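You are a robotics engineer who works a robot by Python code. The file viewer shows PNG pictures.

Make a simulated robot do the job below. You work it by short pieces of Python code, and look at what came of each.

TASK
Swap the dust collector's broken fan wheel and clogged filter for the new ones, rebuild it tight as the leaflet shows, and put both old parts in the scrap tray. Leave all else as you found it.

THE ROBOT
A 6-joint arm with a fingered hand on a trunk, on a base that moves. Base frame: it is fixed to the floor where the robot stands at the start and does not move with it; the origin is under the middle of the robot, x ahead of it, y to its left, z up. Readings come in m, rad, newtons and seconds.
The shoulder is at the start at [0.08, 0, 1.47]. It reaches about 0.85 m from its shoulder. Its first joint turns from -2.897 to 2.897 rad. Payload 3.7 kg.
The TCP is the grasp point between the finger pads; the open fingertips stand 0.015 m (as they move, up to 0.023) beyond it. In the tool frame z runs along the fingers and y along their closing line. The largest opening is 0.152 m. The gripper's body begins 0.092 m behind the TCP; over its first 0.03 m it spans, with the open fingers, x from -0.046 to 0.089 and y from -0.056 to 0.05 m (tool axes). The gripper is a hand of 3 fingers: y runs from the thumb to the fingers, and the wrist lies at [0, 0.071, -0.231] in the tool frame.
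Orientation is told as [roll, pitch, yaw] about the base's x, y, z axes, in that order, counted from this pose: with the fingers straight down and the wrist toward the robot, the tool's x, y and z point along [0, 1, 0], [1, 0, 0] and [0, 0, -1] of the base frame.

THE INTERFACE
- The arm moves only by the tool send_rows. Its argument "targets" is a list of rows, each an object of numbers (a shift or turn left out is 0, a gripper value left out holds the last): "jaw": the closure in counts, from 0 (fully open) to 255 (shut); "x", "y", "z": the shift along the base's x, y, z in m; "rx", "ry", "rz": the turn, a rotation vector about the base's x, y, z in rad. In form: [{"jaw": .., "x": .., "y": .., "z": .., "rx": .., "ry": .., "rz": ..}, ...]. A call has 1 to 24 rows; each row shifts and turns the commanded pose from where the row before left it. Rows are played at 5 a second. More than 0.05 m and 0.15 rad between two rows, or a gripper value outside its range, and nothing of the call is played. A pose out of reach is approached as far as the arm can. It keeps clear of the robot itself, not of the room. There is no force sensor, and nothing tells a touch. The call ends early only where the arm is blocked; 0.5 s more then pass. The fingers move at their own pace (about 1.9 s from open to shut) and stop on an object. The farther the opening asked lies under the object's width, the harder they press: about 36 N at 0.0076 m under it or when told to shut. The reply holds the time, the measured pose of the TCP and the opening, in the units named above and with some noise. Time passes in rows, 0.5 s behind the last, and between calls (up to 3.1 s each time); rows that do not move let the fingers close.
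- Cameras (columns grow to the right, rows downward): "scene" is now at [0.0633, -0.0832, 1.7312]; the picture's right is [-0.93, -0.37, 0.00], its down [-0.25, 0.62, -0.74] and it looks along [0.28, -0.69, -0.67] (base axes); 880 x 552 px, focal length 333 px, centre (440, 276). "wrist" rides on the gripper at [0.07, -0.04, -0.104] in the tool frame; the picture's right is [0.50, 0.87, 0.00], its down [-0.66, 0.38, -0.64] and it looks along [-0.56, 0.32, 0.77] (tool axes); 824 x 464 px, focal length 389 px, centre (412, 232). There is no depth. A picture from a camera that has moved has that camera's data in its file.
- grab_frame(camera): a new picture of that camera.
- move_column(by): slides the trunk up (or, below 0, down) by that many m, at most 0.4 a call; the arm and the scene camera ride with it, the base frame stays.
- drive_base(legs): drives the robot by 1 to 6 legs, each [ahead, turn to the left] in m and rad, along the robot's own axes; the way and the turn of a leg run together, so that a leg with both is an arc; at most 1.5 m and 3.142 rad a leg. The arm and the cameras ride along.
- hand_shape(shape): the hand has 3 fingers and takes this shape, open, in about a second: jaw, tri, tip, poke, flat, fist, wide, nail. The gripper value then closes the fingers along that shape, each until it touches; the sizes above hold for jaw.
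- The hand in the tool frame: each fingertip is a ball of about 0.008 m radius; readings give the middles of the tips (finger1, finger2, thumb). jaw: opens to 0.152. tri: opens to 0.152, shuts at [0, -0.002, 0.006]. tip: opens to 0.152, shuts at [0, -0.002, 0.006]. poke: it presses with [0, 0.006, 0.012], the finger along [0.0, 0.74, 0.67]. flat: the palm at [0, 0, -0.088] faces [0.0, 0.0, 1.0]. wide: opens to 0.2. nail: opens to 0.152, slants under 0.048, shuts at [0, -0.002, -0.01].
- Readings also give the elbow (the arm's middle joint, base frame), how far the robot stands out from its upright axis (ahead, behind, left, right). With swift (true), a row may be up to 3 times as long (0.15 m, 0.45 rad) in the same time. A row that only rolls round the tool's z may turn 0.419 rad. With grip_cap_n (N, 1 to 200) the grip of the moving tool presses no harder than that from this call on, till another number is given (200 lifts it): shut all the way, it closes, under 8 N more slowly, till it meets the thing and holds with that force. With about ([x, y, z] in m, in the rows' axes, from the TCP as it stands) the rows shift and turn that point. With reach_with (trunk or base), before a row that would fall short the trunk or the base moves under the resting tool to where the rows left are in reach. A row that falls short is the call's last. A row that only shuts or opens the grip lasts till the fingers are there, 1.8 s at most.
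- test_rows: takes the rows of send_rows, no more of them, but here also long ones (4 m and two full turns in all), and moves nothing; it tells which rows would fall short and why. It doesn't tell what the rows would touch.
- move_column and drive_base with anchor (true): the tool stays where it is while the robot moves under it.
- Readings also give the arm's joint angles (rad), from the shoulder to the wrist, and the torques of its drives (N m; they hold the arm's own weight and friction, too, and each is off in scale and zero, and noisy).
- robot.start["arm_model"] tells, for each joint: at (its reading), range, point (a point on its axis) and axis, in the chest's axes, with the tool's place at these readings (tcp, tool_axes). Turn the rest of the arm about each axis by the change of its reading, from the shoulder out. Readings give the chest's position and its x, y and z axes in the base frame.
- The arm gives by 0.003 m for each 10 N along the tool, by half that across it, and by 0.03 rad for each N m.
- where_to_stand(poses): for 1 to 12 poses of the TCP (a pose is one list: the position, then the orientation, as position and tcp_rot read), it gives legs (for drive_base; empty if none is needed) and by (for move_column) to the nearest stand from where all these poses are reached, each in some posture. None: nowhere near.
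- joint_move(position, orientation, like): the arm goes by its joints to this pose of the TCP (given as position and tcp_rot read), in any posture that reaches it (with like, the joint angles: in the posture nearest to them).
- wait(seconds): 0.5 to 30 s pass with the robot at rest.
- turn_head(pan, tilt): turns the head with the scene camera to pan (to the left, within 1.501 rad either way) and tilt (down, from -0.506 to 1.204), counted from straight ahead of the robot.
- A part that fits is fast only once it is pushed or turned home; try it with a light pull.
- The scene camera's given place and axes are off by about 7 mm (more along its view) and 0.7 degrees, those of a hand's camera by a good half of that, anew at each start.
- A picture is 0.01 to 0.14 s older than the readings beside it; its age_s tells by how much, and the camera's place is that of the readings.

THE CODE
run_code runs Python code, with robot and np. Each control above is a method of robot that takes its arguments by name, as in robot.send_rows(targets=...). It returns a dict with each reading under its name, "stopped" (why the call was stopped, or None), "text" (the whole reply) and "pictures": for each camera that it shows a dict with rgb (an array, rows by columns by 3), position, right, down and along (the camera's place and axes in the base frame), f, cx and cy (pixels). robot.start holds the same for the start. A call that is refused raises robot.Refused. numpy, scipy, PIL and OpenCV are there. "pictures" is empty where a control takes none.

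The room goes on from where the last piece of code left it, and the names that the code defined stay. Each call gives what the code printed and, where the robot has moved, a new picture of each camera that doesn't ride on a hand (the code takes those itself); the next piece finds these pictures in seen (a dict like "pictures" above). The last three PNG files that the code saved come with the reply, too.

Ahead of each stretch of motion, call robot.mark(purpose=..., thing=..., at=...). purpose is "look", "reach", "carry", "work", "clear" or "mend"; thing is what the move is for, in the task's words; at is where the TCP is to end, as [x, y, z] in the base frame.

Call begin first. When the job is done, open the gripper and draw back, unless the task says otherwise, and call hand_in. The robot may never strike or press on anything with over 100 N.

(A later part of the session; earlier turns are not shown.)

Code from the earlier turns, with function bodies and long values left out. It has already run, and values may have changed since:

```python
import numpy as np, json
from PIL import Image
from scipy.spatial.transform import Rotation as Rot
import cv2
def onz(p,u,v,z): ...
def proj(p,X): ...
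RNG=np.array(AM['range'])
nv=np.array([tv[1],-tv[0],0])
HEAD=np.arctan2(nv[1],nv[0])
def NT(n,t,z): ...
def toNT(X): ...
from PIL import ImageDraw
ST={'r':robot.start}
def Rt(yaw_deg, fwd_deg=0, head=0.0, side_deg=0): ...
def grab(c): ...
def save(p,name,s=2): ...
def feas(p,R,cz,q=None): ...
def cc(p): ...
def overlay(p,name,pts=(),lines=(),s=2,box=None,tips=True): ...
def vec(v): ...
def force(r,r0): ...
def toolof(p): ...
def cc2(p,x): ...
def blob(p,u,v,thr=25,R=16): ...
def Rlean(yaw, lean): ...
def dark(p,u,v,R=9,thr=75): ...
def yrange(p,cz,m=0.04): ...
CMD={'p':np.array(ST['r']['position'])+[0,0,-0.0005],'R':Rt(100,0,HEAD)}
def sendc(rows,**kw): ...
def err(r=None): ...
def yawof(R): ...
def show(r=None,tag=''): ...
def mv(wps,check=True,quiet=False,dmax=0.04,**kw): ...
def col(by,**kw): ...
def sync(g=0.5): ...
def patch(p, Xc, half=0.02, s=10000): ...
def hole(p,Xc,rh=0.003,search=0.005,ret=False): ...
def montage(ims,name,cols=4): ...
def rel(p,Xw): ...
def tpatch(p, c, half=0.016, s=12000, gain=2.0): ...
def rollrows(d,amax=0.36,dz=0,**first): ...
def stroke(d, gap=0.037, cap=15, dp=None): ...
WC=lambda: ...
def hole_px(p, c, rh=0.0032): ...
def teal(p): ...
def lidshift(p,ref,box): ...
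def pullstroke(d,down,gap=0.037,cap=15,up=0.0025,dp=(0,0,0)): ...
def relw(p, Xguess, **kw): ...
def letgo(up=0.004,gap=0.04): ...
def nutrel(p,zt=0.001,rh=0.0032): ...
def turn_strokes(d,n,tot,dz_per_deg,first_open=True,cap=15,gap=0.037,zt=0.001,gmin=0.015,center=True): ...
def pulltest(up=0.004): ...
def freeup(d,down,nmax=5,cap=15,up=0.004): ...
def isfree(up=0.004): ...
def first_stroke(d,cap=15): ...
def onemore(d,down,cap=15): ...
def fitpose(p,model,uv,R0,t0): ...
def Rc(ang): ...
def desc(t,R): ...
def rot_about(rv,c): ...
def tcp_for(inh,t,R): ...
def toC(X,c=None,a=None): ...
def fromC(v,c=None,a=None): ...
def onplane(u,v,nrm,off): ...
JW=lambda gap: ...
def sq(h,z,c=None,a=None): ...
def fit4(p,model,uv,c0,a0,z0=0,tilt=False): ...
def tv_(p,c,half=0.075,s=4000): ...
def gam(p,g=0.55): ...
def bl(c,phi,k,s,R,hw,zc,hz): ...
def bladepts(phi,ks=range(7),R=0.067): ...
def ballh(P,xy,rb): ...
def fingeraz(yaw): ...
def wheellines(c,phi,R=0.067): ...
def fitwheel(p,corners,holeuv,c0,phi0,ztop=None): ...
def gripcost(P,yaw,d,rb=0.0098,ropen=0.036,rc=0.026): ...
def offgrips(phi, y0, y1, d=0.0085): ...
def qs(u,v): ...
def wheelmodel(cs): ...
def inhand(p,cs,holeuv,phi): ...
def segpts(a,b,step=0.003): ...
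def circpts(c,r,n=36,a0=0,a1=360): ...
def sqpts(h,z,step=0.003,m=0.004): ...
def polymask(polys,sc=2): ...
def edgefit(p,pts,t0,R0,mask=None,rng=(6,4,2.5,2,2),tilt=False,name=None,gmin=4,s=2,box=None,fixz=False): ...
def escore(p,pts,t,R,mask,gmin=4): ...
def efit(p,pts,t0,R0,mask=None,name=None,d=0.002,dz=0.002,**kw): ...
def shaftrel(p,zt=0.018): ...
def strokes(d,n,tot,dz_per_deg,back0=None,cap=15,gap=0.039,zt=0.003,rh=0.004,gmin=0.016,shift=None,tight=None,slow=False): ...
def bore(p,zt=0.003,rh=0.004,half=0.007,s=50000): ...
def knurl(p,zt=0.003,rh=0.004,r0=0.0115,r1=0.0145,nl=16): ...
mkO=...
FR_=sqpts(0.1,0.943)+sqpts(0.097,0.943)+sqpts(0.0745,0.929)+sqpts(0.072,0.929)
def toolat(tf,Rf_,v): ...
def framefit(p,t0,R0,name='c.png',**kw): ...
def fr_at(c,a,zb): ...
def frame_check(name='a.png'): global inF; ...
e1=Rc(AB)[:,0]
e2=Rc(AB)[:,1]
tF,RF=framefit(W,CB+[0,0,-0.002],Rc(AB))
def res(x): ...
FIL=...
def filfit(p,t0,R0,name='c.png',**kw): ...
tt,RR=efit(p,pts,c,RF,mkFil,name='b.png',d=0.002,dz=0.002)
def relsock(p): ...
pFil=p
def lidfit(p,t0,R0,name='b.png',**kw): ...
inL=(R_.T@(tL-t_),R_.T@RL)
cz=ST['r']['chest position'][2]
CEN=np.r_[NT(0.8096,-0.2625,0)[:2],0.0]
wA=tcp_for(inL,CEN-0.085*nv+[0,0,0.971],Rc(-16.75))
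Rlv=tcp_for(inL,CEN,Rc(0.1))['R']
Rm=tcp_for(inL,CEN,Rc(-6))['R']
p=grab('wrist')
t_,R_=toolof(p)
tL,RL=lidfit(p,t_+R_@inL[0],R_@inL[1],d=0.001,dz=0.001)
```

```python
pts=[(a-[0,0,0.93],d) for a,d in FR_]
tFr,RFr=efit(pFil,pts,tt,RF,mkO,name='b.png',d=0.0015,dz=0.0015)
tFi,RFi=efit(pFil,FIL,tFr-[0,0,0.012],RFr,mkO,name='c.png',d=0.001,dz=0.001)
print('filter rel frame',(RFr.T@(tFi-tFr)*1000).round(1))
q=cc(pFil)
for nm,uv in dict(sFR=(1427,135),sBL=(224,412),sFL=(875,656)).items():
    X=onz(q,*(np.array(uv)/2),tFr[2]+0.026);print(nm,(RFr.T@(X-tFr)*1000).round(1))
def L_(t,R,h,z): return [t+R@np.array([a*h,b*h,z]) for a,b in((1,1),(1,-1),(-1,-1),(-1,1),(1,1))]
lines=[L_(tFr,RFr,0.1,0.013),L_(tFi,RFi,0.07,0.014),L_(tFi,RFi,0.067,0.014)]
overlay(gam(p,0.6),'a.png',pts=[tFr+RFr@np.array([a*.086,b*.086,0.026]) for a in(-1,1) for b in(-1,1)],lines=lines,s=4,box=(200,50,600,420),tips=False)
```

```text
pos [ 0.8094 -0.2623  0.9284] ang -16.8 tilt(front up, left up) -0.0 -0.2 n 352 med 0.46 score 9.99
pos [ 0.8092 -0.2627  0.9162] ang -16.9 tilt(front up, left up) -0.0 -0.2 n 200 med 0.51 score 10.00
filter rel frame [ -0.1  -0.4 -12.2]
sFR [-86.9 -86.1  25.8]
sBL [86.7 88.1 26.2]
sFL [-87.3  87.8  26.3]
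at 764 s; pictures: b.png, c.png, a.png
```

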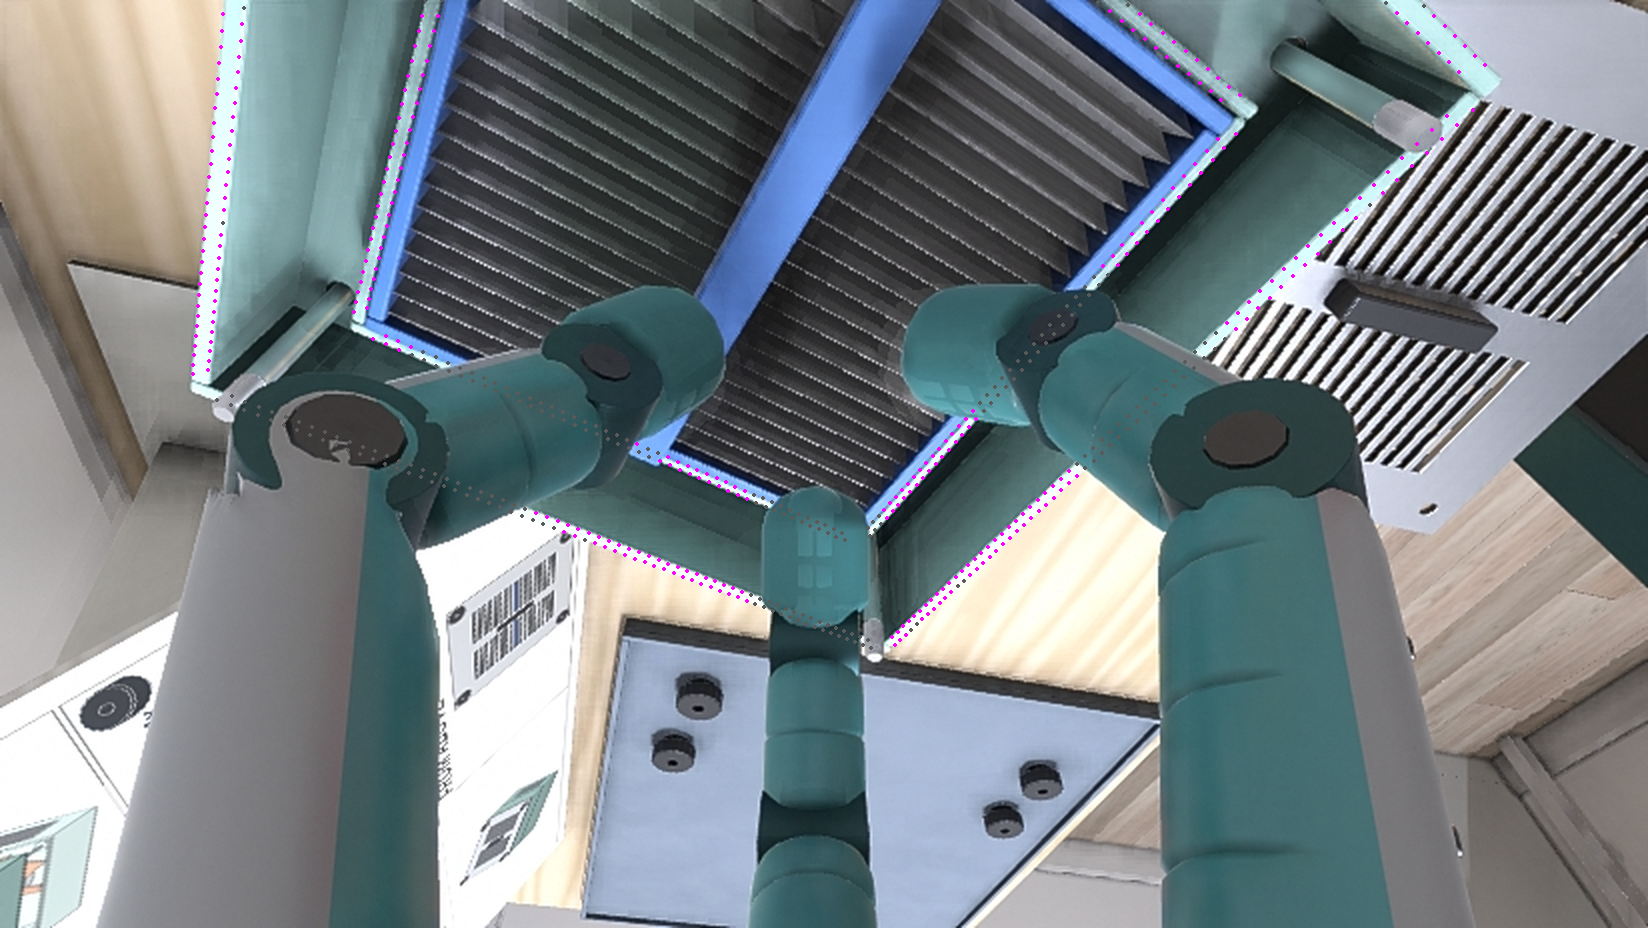

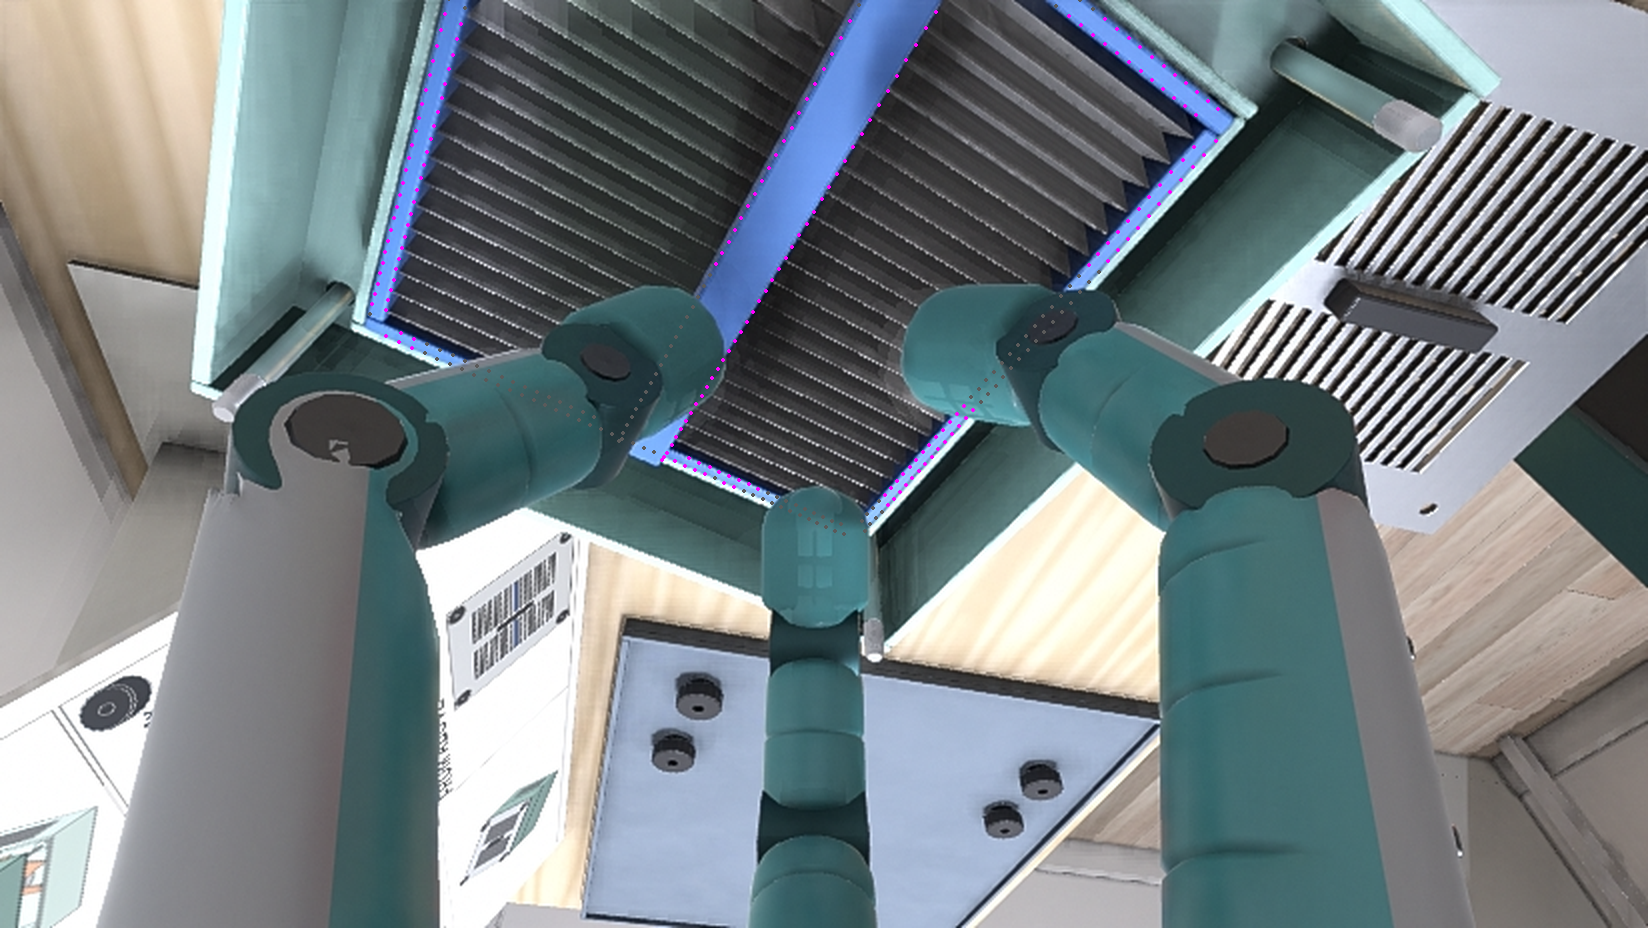

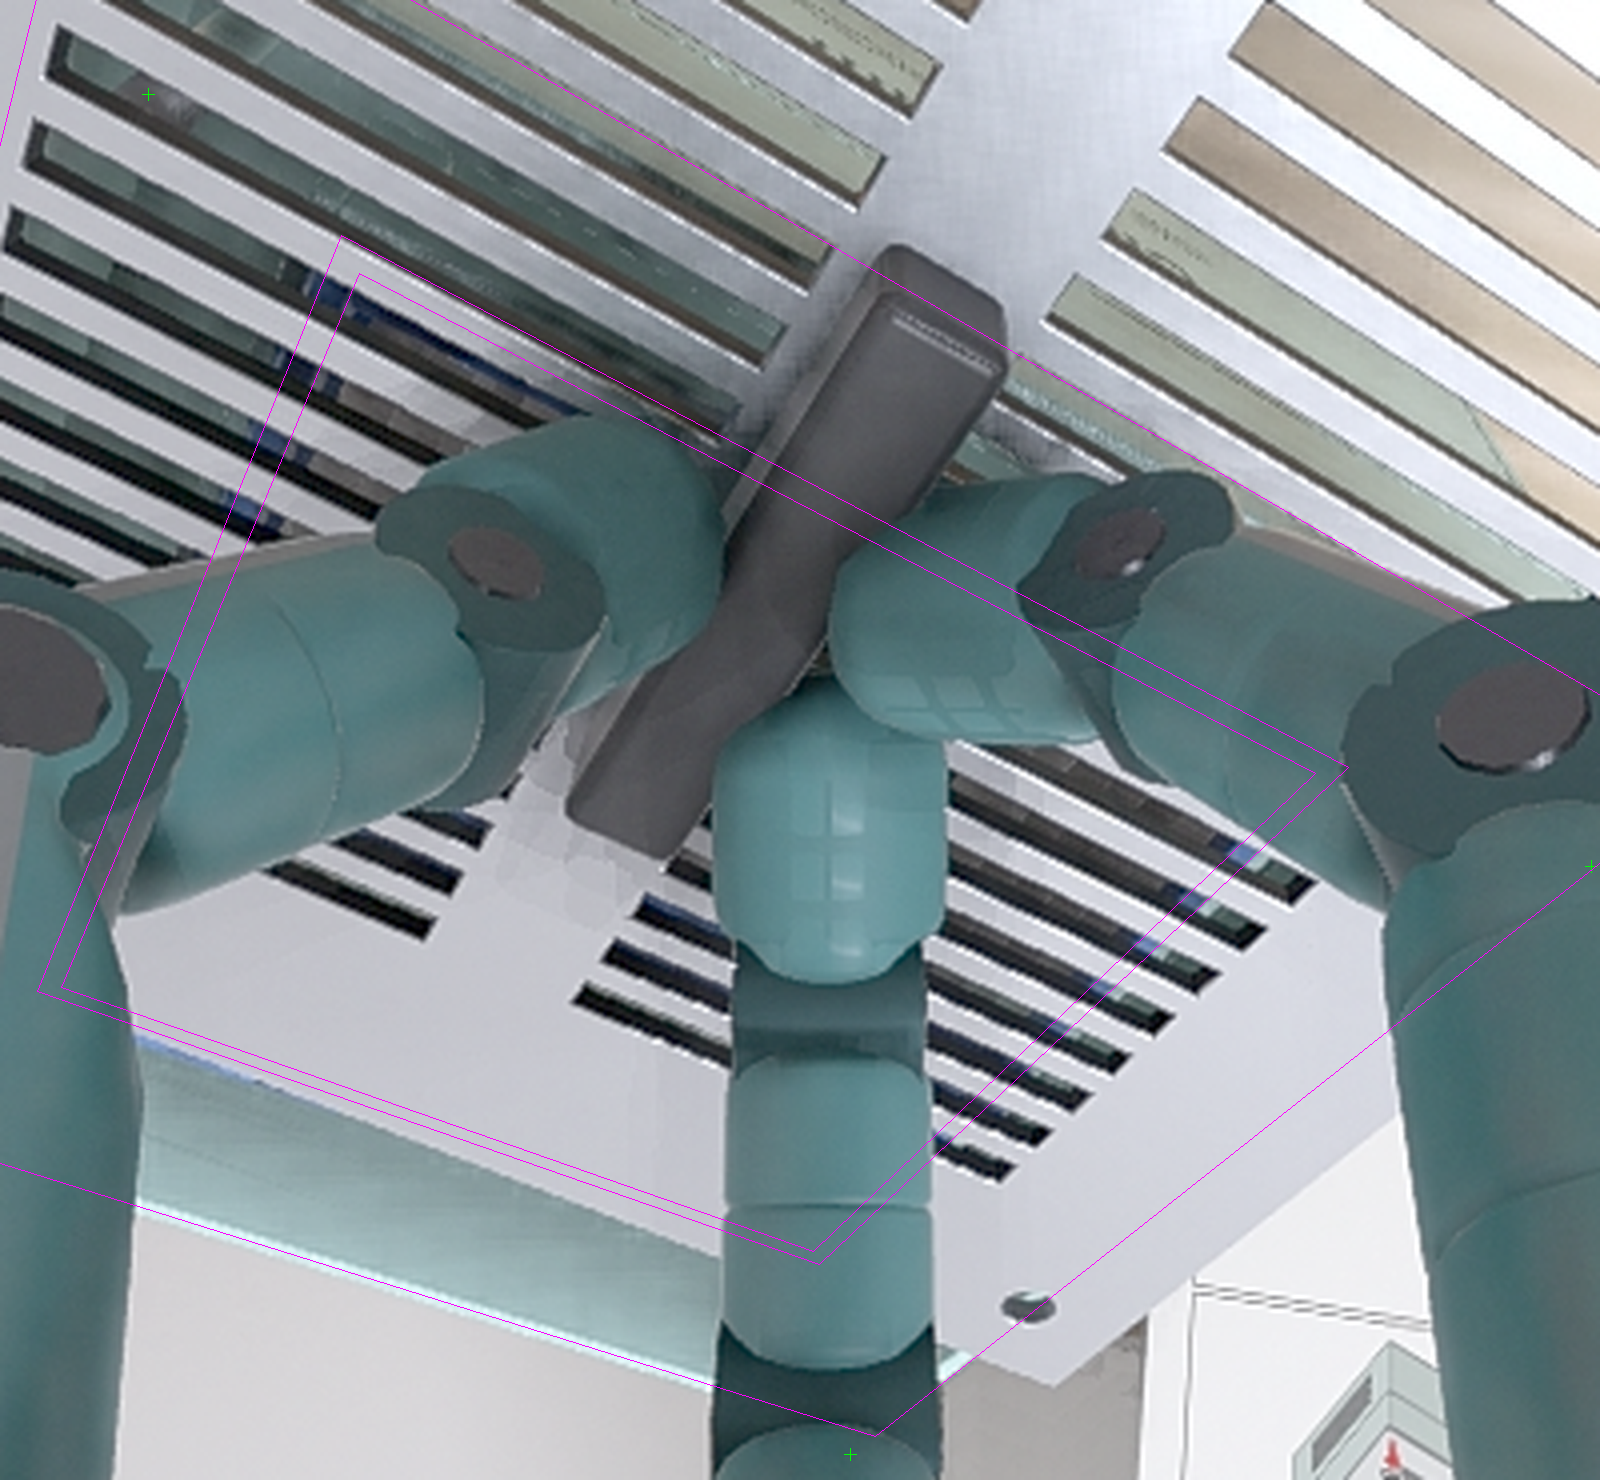

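```python
def avgpose(n=4):
    ps=[grab('wrist') for i in range(n)];ts=[toolof(a) for a in ps]
    tm=np.mean([a[0] for a in ts],0);Rm=Rot.from_matrix([a[1] for a in ts]).mean().as_matrix()
    return ps,tm,Rm,np.std([a[0] for a in ts],0)
def lidnow(name='b.png'):
    global inL
    ps,tm,Rm,sd=avgpose();p=ps[-1];t_,R_=toolof(p)
    t,R=lidfit(p,t_+R_@inL[0],R_@inL[1],name=name,d=0.001,dz=0.001);inL=(R_.T@(t-t_),R_.T@R)
    t,R=tm+Rm@inL[0],Rm@inL[1];print('avg',desc(t,R),'sd',(sd*1000).round(1));return p,t,R,tm,Rm
CEN=np.r_[NT(0.8095,-0.2623,0)[:2],0.0];RCEN=Rc(-16.8)
def lidgoal(z,tm,Rm):
    w=tcp_for(inL,CEN+[0,0,z],RCEN)
    return dict(p=CMD['p']+w['p']-tm,R=w['R']@Rm.T@CMD['R'])
p,tL,RL,tm,Rm=lidnow()
w=lidgoal(0.968,tm,Rm);w['p']=w['p']+NT(-0.001,0.002,0)
print(toNT(w['p']),feas(w['p'],w['R'],cz,ST['r']['joint angles']))
mv([dict(p=(CMD['p']+w['p'])/2+[0,0,0.001],R=w['R'],d=0.022),dict(**w,d=0.016)])
p,tL,RL,tm,Rm=lidnow()
def showcol(p,name='a.png',box=(150,0,700,380),s=3,g=0.6):
    lines=[L_(tFr,RFr,0.1,0.013),L_(tFi,RFi,0.07,0.014),L_(tFi,RFi,0.067,0.014)]+[[tFi+RFi@np.array([a*0.006,b*0.07,0.022]) for b in(-1,1)] for a in(-1,1)]
    overlay(gam(p,g),name,pts=[tFr+RFr@np.array([a*.086,b*.086,0.028]) for a in(-1,1) for b in(-1,1)],lines=lines,s=s,box=box,tips=False)
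showcol(p)
```

```text
pos [ 0.7233 -0.26    0.9684] ang -16.2 tilt(front up, left up) -1.2 2.8 n 144 med 0.03 score 9.55
   in hand [ 0.0002 -0.0057  0.016 ]
avg pos [ 0.7233 -0.26    0.9684] ang -16.2 tilt(front up, left up) -1.2 2.8 sd [0. 0. 0.]
[ 0.8096 -0.2572  0.9854] (np.float64(0.25), array([-0.0248,  0.8289,  0.    ,  0.6632, -0.7292, -1.7577, -1.3036]))
 t 765.1 NT [ 0.8136 -0.2554  0.9839] yaw 73.1 err mm [ 4.1  1.9 -1.5] deg [-0.   0.2 -0.2] gap 0.022 tau [0.29, 17.83, -0.17, 5.81, -0.74, -0.1, -0.16]
pos [ 0.8105 -0.2625  0.9681] ang -17.2 tilt(front up, left up) 0.2 -0.1 n 143 med 0.04 score 7.69
   in hand [ 0.0002 -0.0058  0.0161]
avg pos [ 0.8105 -0.2625  0.9681] ang -17.2 tilt(front up, left up) 0.2 -0.1 sd [0. 0. 0.]
at 765 s; pictures: scene, b.png, a.png
```

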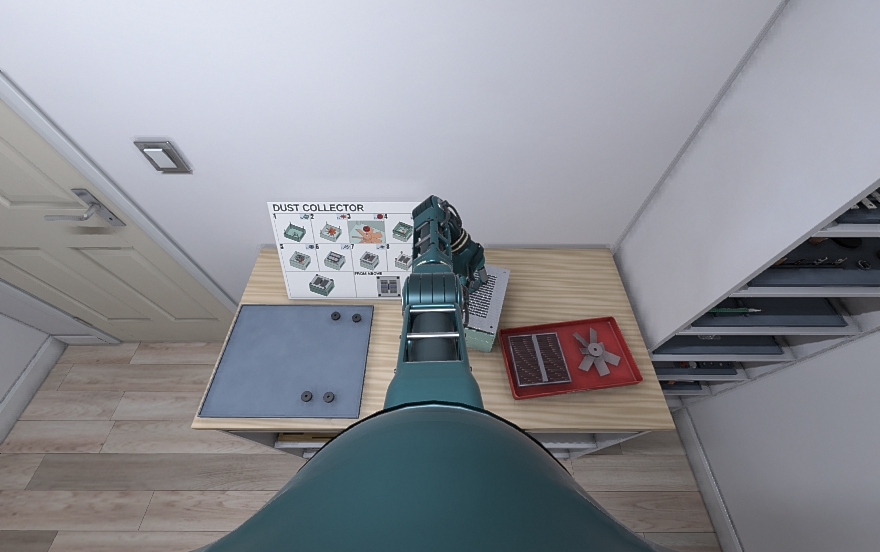

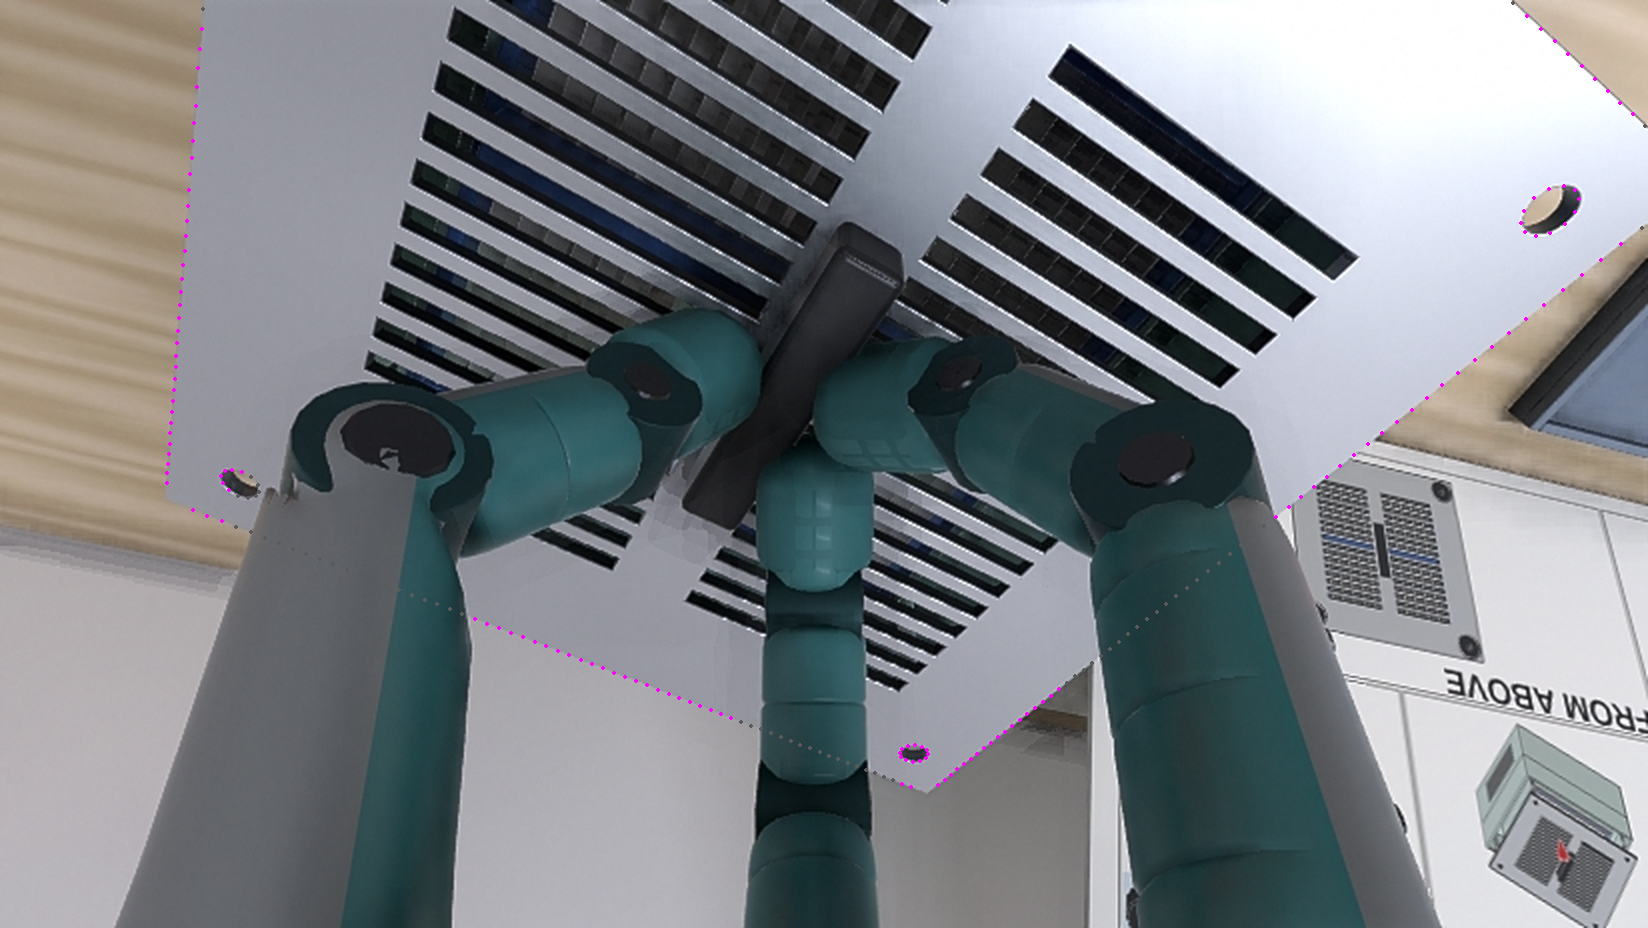

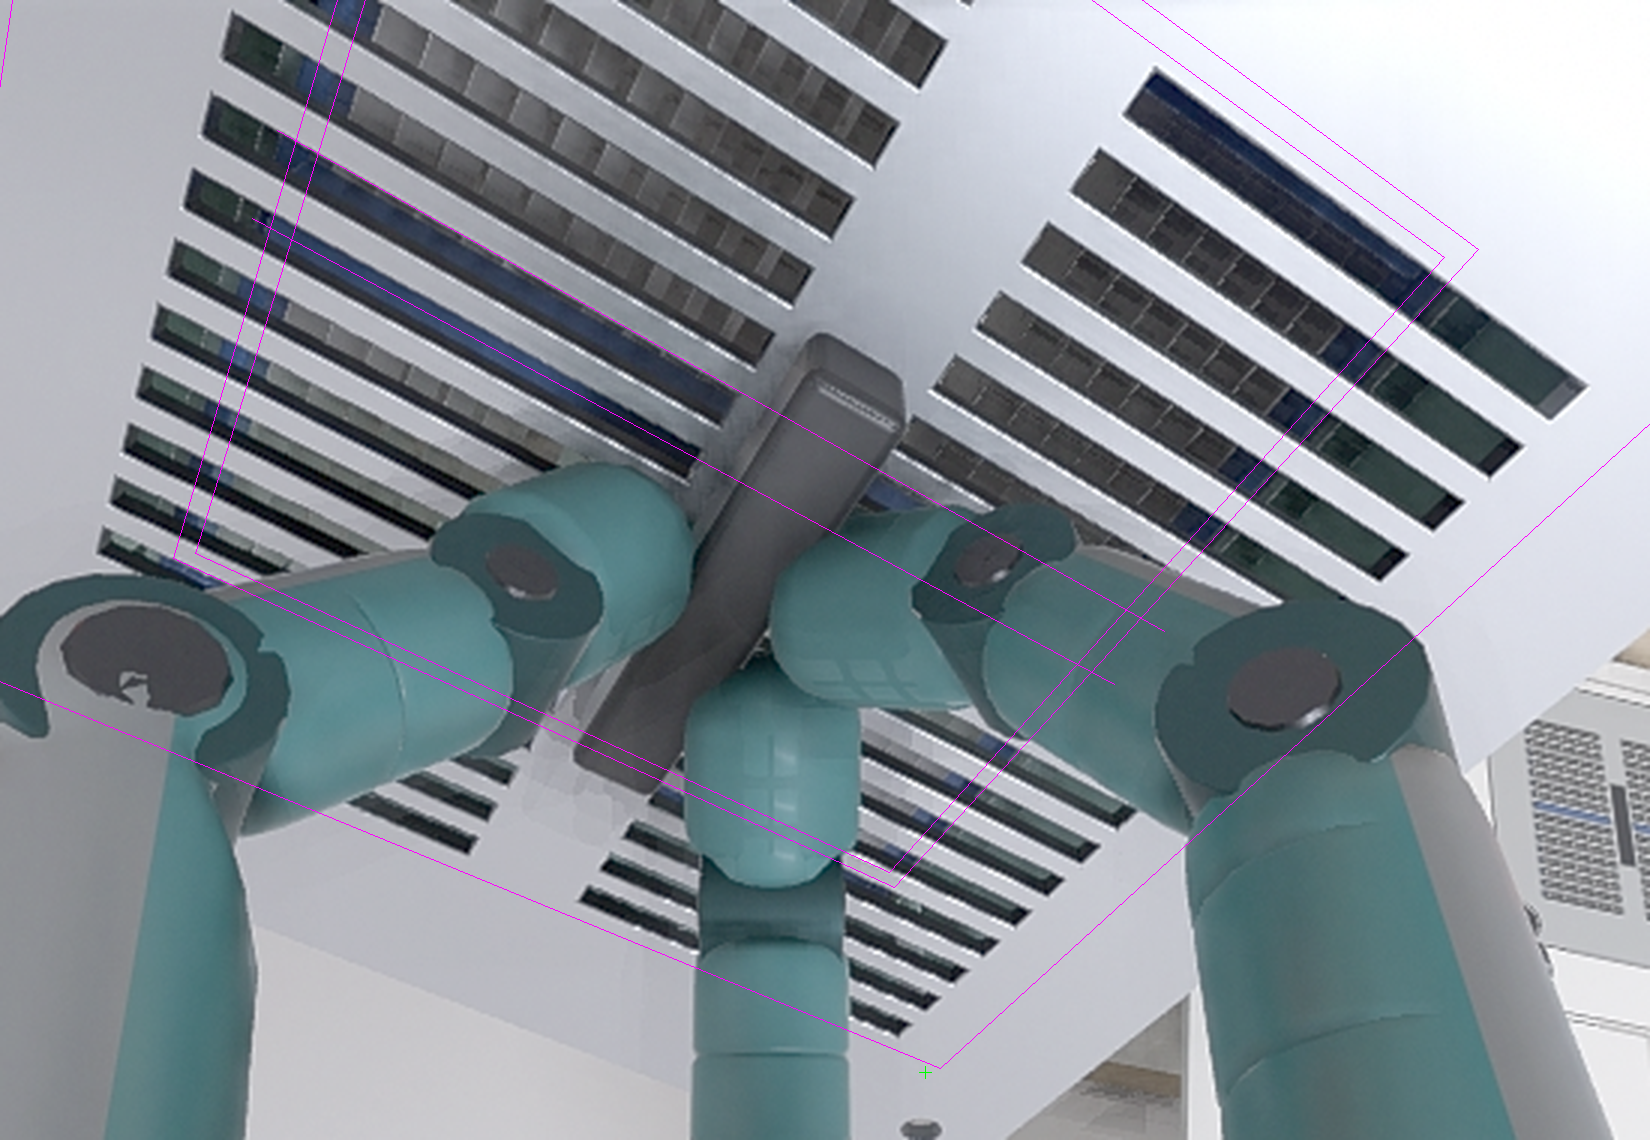

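```python
def rect(ps,t,R,z,h=0.08,res=0.0001*1.25,g=0.45,grid=(-70,-67,-6,6,67,70),name='a.png'):
    q=cc(ps[0]);o=np.arange(-h,h,res);Xg,Yg=np.meshgrid(-o,-o,indexing='ij')
    P=np.stack([Xg,Yg,0*Xg],-1)@R.T+t;P[...,2]=z
    uv=proj(q,P.reshape(-1,3)).reshape(len(o),len(o),2).astype(np.float32)-0.5
    img=np.mean([a['rgb'].astype(np.float32) for a in ps],0)
    im=cv2.remap(img,uv[...,0],uv[...,1],cv2.INTER_CUBIC);im=(np.clip(im/255,0,1)**g*255).astype(np.uint8)
    I=Image.fromarray(im);d=ImageDraw.Draw(I)
    for v in grid:
        k=(h-v/1000)/res
        for s_ in range(0,len(o),16):
            d.line([(k,s_),(k,s_+3)],fill=(255,255,0));d.line([(s_,k),(s_+3,k)],fill=(255,255,0))
    I.save(name);return img
ps=[grab('wrist') for i in range(6)]
img=rect(ps,tL,RL,tFi[2]+0.014)
rect([pFil],tFi,RFi,tFi[2]+0.014,name='b.png',g=0.8);
```

```text
at 765 s; pictures: a.png, b.png
```

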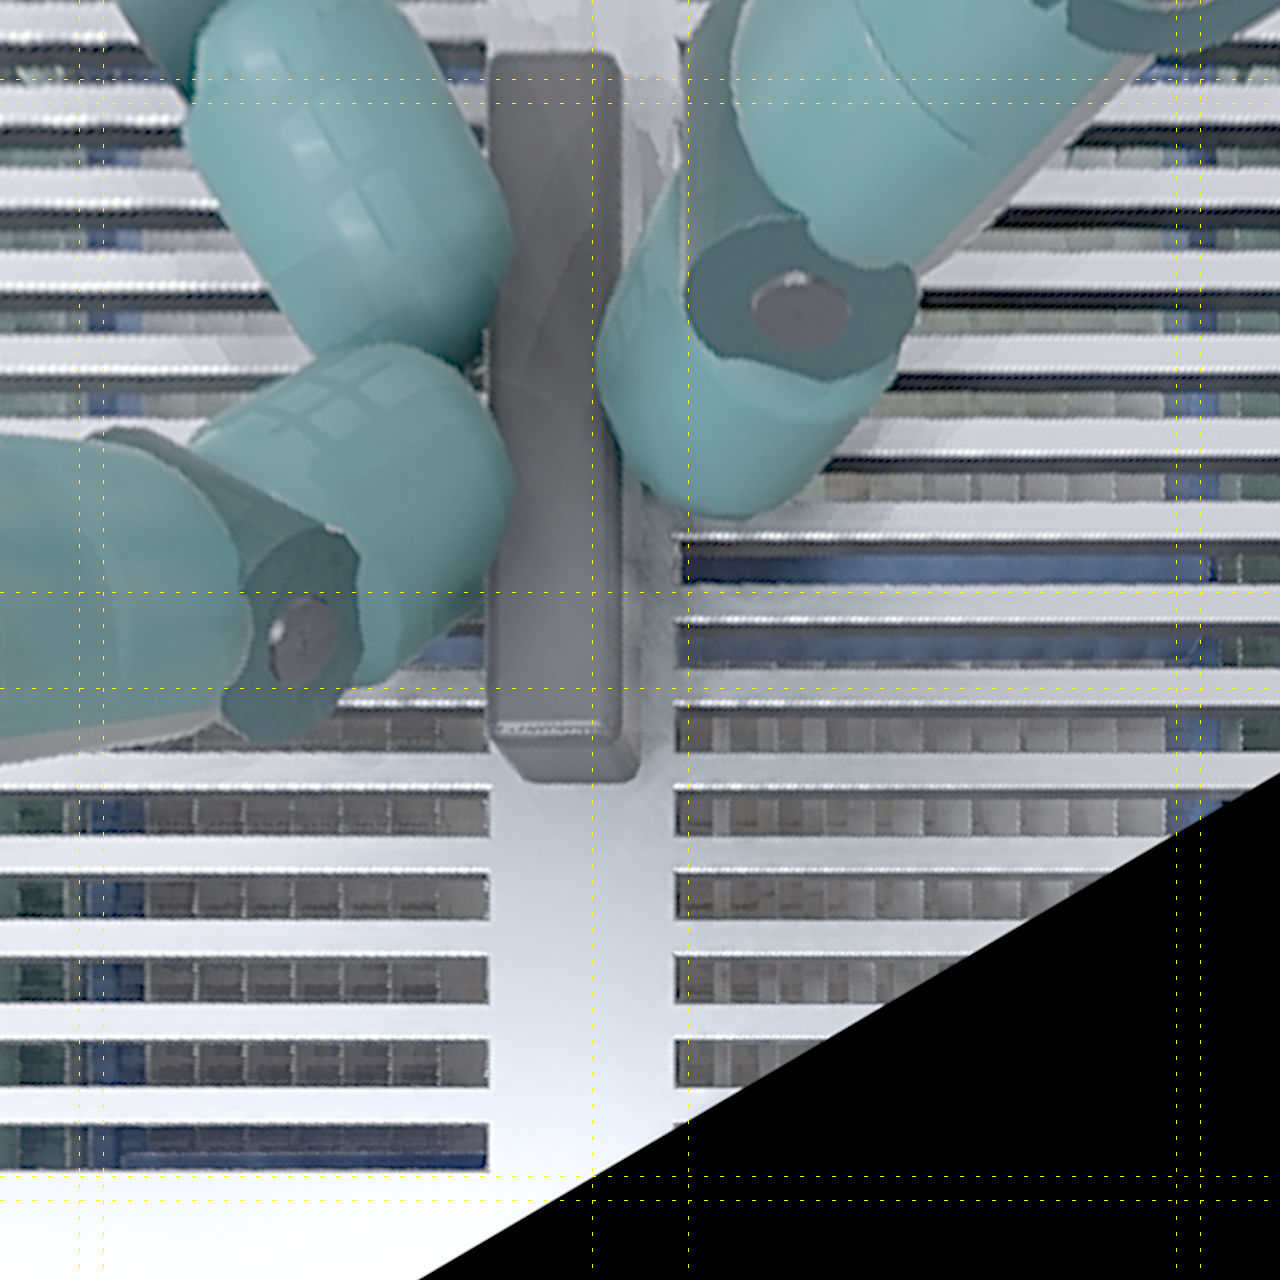

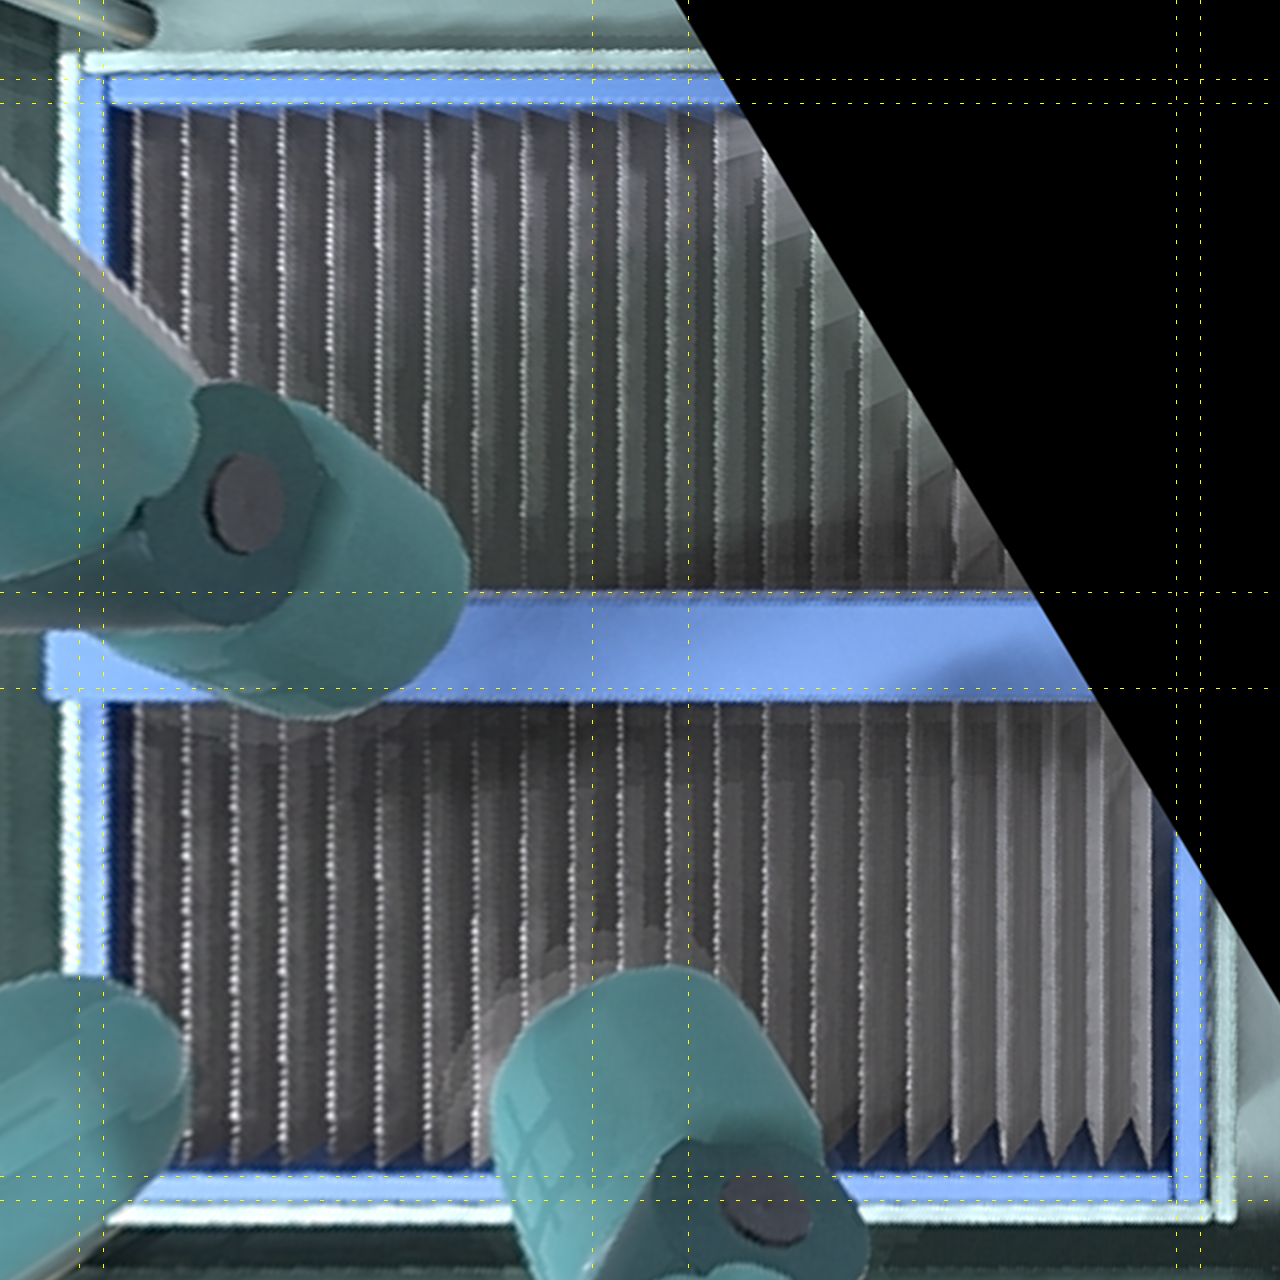

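```python
sendc([dict(**vec(0.0027*e1-0.0009*e2+[0,0,-0.003]),rz=float(np.radians(0.35))),vec([0,0,-0.003])]);show();rA=ST['r']
p,tL,RL,tm,Rm=lidnow('c.png')
ps=[grab('wrist') for i in range(6)]
img=rect(ps,tL,RL,tFi[2]+0.014)
def holes(ps,t,R,name='b.png'):
    q=cc(ps[0]);img=np.mean([a['rgb'].astype(np.float32) for a in ps],0);ims=[]
    for a,b in((-1,1),(1,1),(1,-1)):
        u,v=proj(q,t+R@np.array([a*.086,b*.086,0]));ims.append(Image.fromarray((np.clip(img/255,0,1)**0.7*255).astype(np.uint8)).crop((int(u)-24,int(v)-24,int(u)+24,int(v)+24)).resize((480,480),Image.LANCZOS))
    montage(ims,name,cols=3)
holes(ps,tL,RL)
```

```text
t 765.7 NT [ 0.8143 -0.2572  0.9787] yaw 73.5 err mm [ 2.4  1.6 -0.7] deg [-0.   0.2 -0.1] gap 0.022 tau [-0.35, 18.17, -0.3, 6.12, -0.76, -0.15, -0.18]
pos [ 0.813  -0.2657  0.9613] ang -16.7 tilt(front up, left up) -0.1 0.1 n 143 med 0.02 score 7.78
   in hand [ 0.0001 -0.0058  0.0162]
avg pos [ 0.813  -0.2657  0.9613] ang -16.7 tilt(front up, left up) -0.1 0.1 sd [0. 0. 0.]
at 766 s; pictures: scene, c.png, a.png, b.png
```

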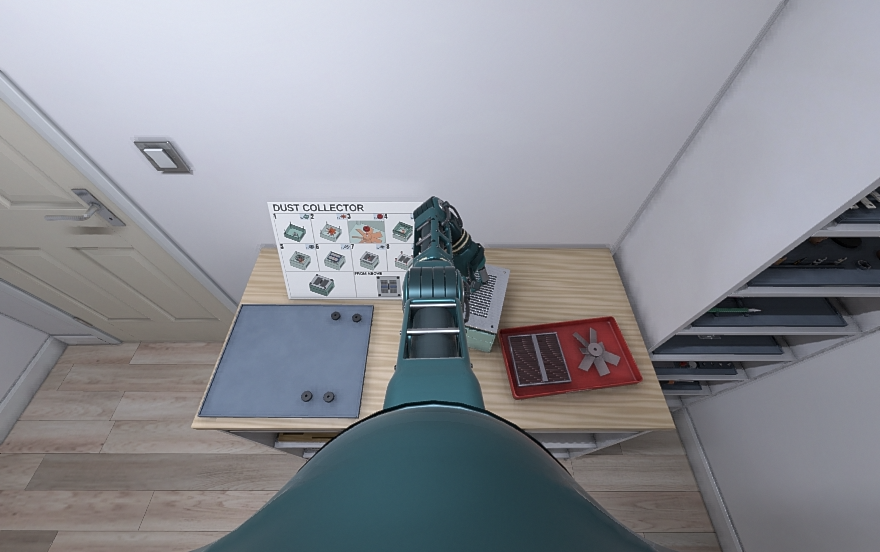

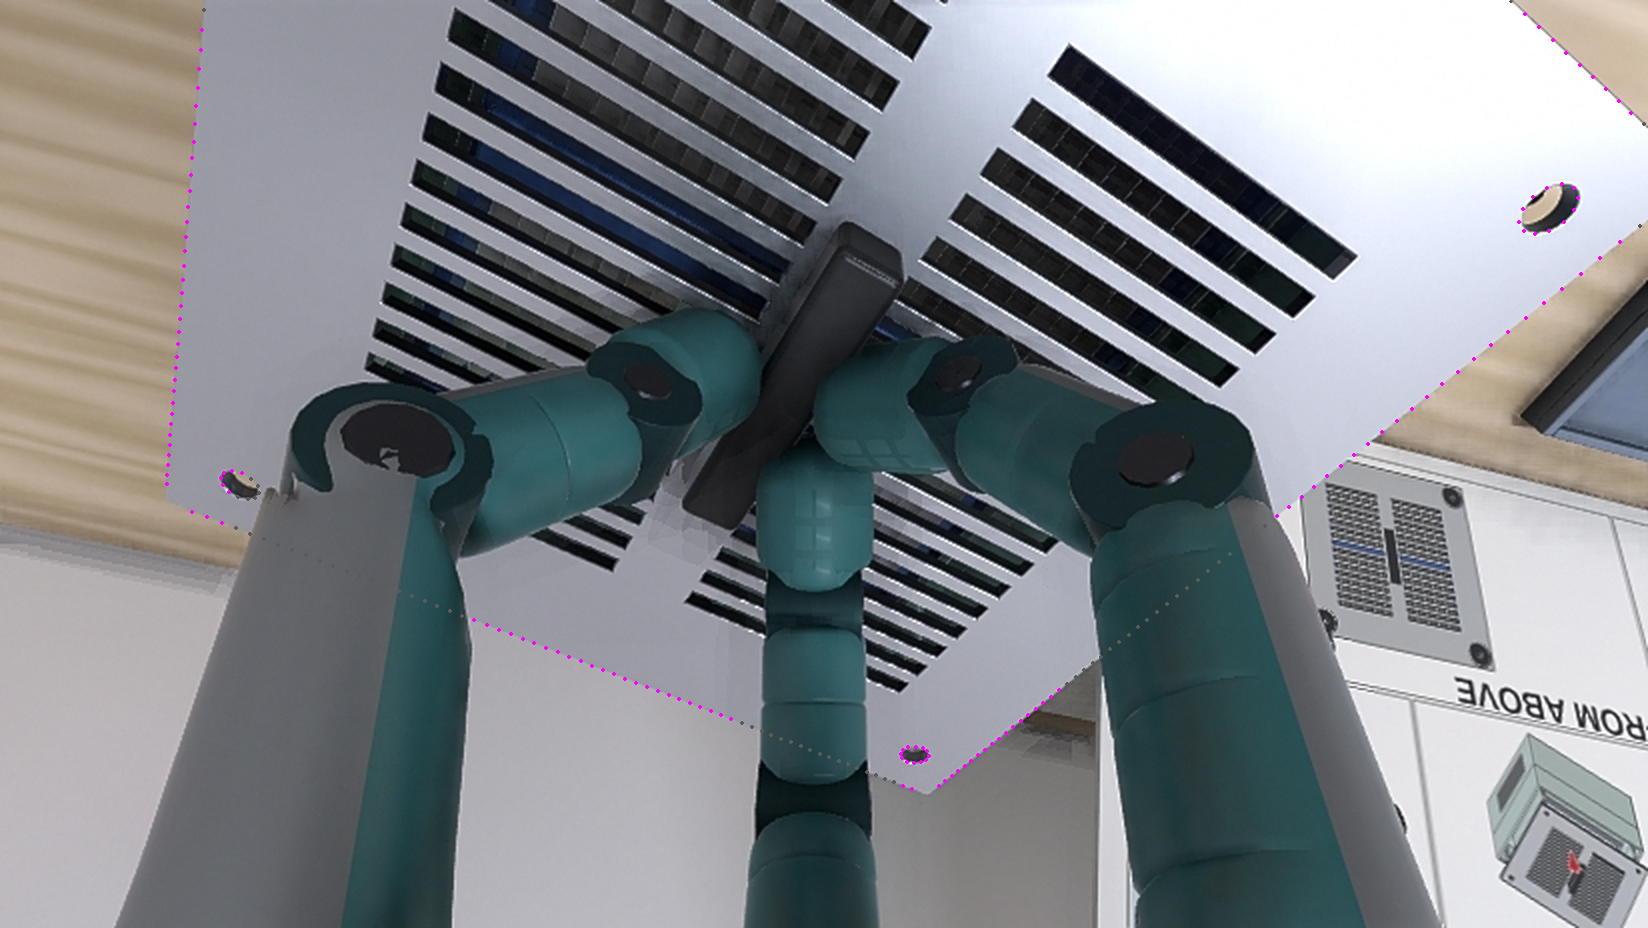

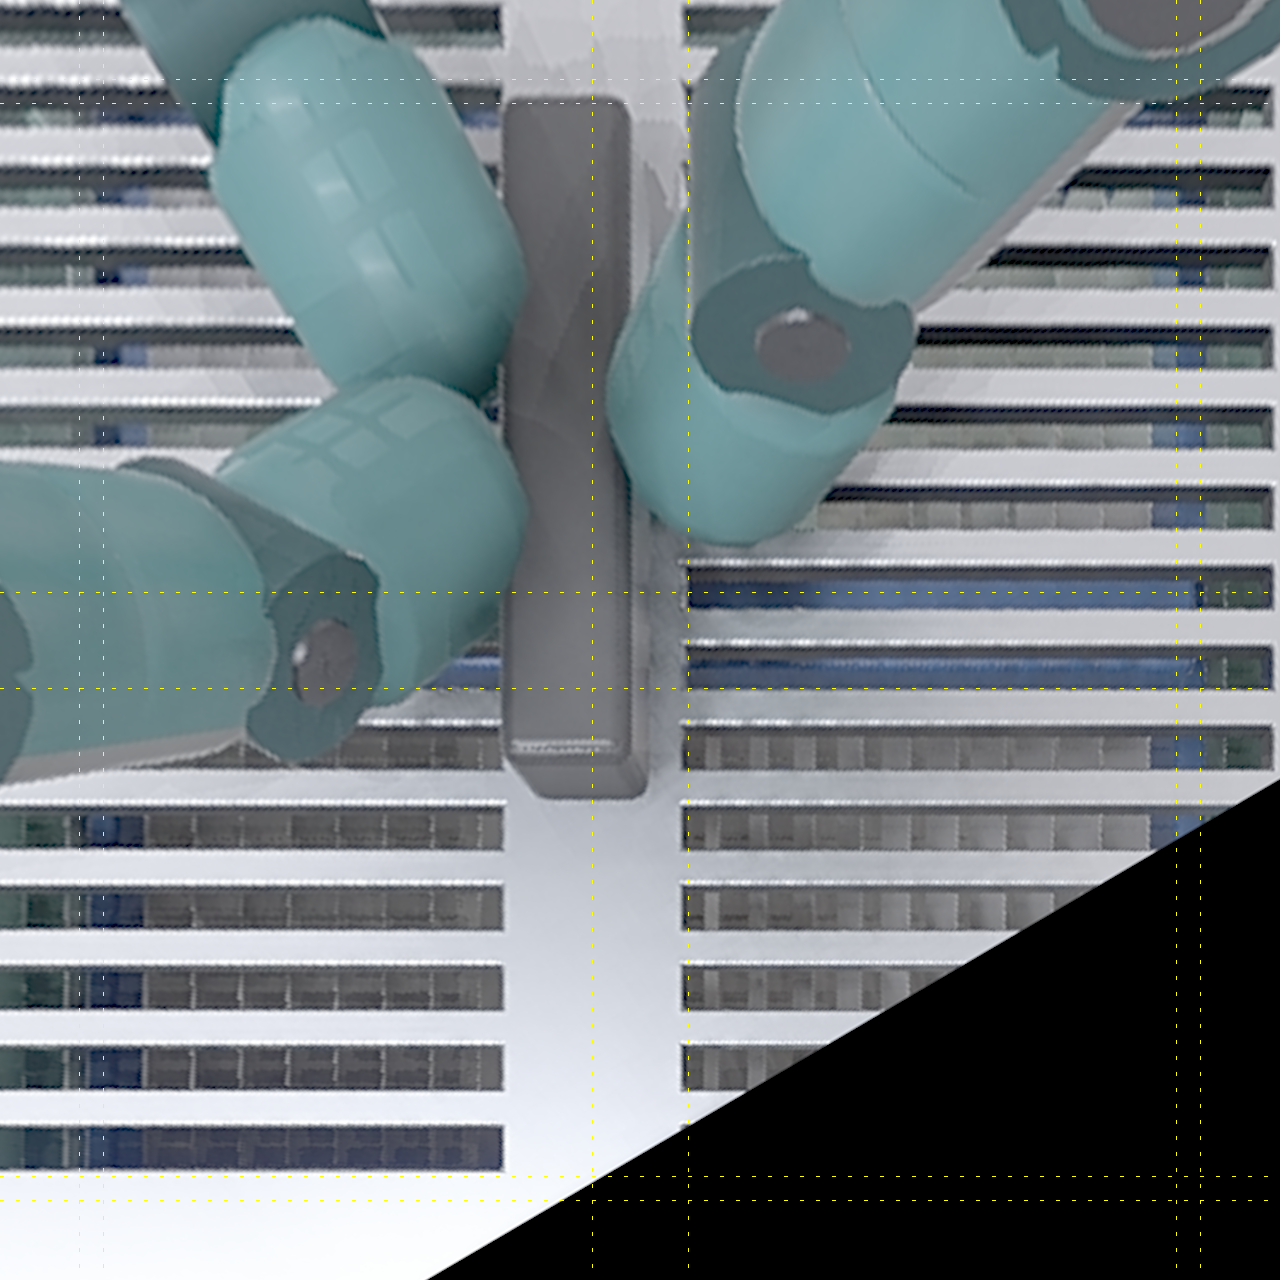

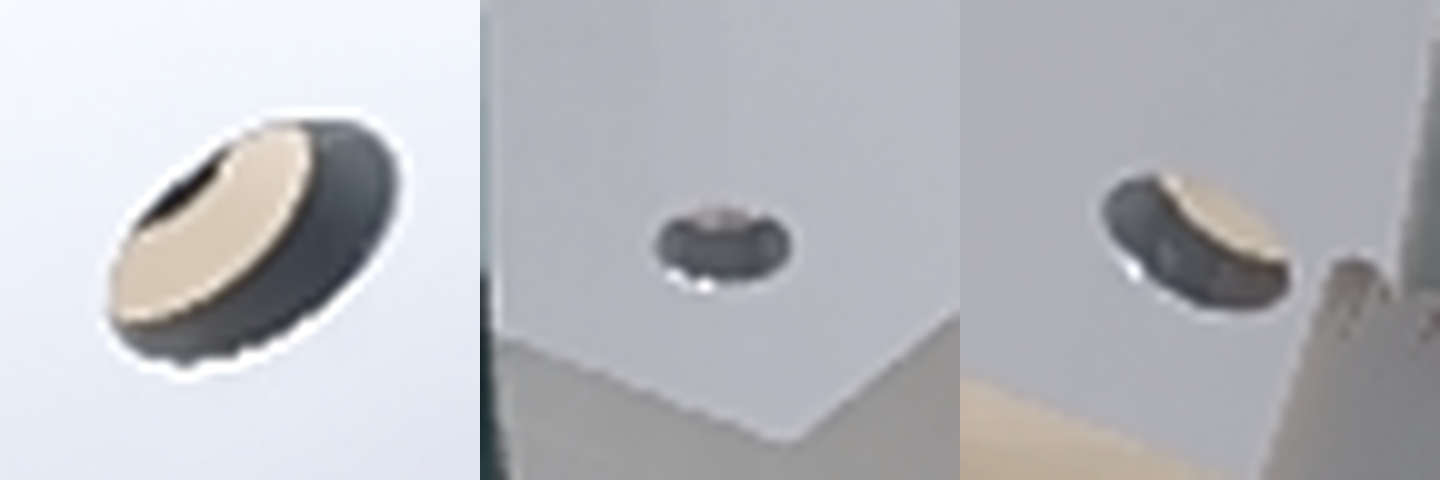

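```python
q=cc(ps[0]);u,v=proj(q,tL+RL@np.array([-.086,.086,0]))
for uv in ((182,195),(140,225),(225,152)):
    X=onz(q,int(u)-24+uv[0]/10,int(v)-24+uv[1]/10,tL[2]-0.006);print((RL.T@(X-tL)*1000).round(1))
r=sendc([vec([0,0,-0.0025])]);show();print(force(r,rA).round(1))
p,tL,RL,tm,Rm=lidnow(None)
ps=[grab('wrist') for i in range(6)]
def holerect(ps,t,R,dz,name='a.png'):
    ims=[]
    for a,b in((-1,1),(1,1),(1,-1)):
        c=t+R@np.array([a*.086,b*.086,0]);rect(ps,c,R,c[2]+dz,h=0.008,res=0.016/480,g=0.7,grid=(-3,0,3),name='t.png');ims.append(Image.open('t.png').copy())
    montage(ims,name,cols=3)
holerect(ps,tL,RL,-0.0035);holes(ps,tL,RL)
```

```text
[-87.   88.1  -6. ]
[-85.8  87.9  -6. ]
[-88.5  87.9  -6. ]
 t 766.4 NT [ 0.8162 -0.2577  0.9762] yaw 73.4 err mm [ 4.3  1.2 -0.7] deg [ 0.   0.1 -0.2] gap 0.022 tau [-0.02, 17.69, -0.16, 5.95, -0.81, -0.19, -0.22]
[-0.4 -0.4 -0.5]
pos [ 0.8127 -0.2646  0.9601] ang -16.7 tilt(front up, left up) -0.0 0.0 n 144 med 0.02 score 7.86
   in hand [ 0.0002 -0.0058  0.0162]
avg pos [ 0.8127 -0.2646  0.9601] ang -16.7 tilt(front up, left up) -0.0 0.0 sd [0. 0. 0.]
at 766 s; pictures: scene, t.png, a.png, b.png
```

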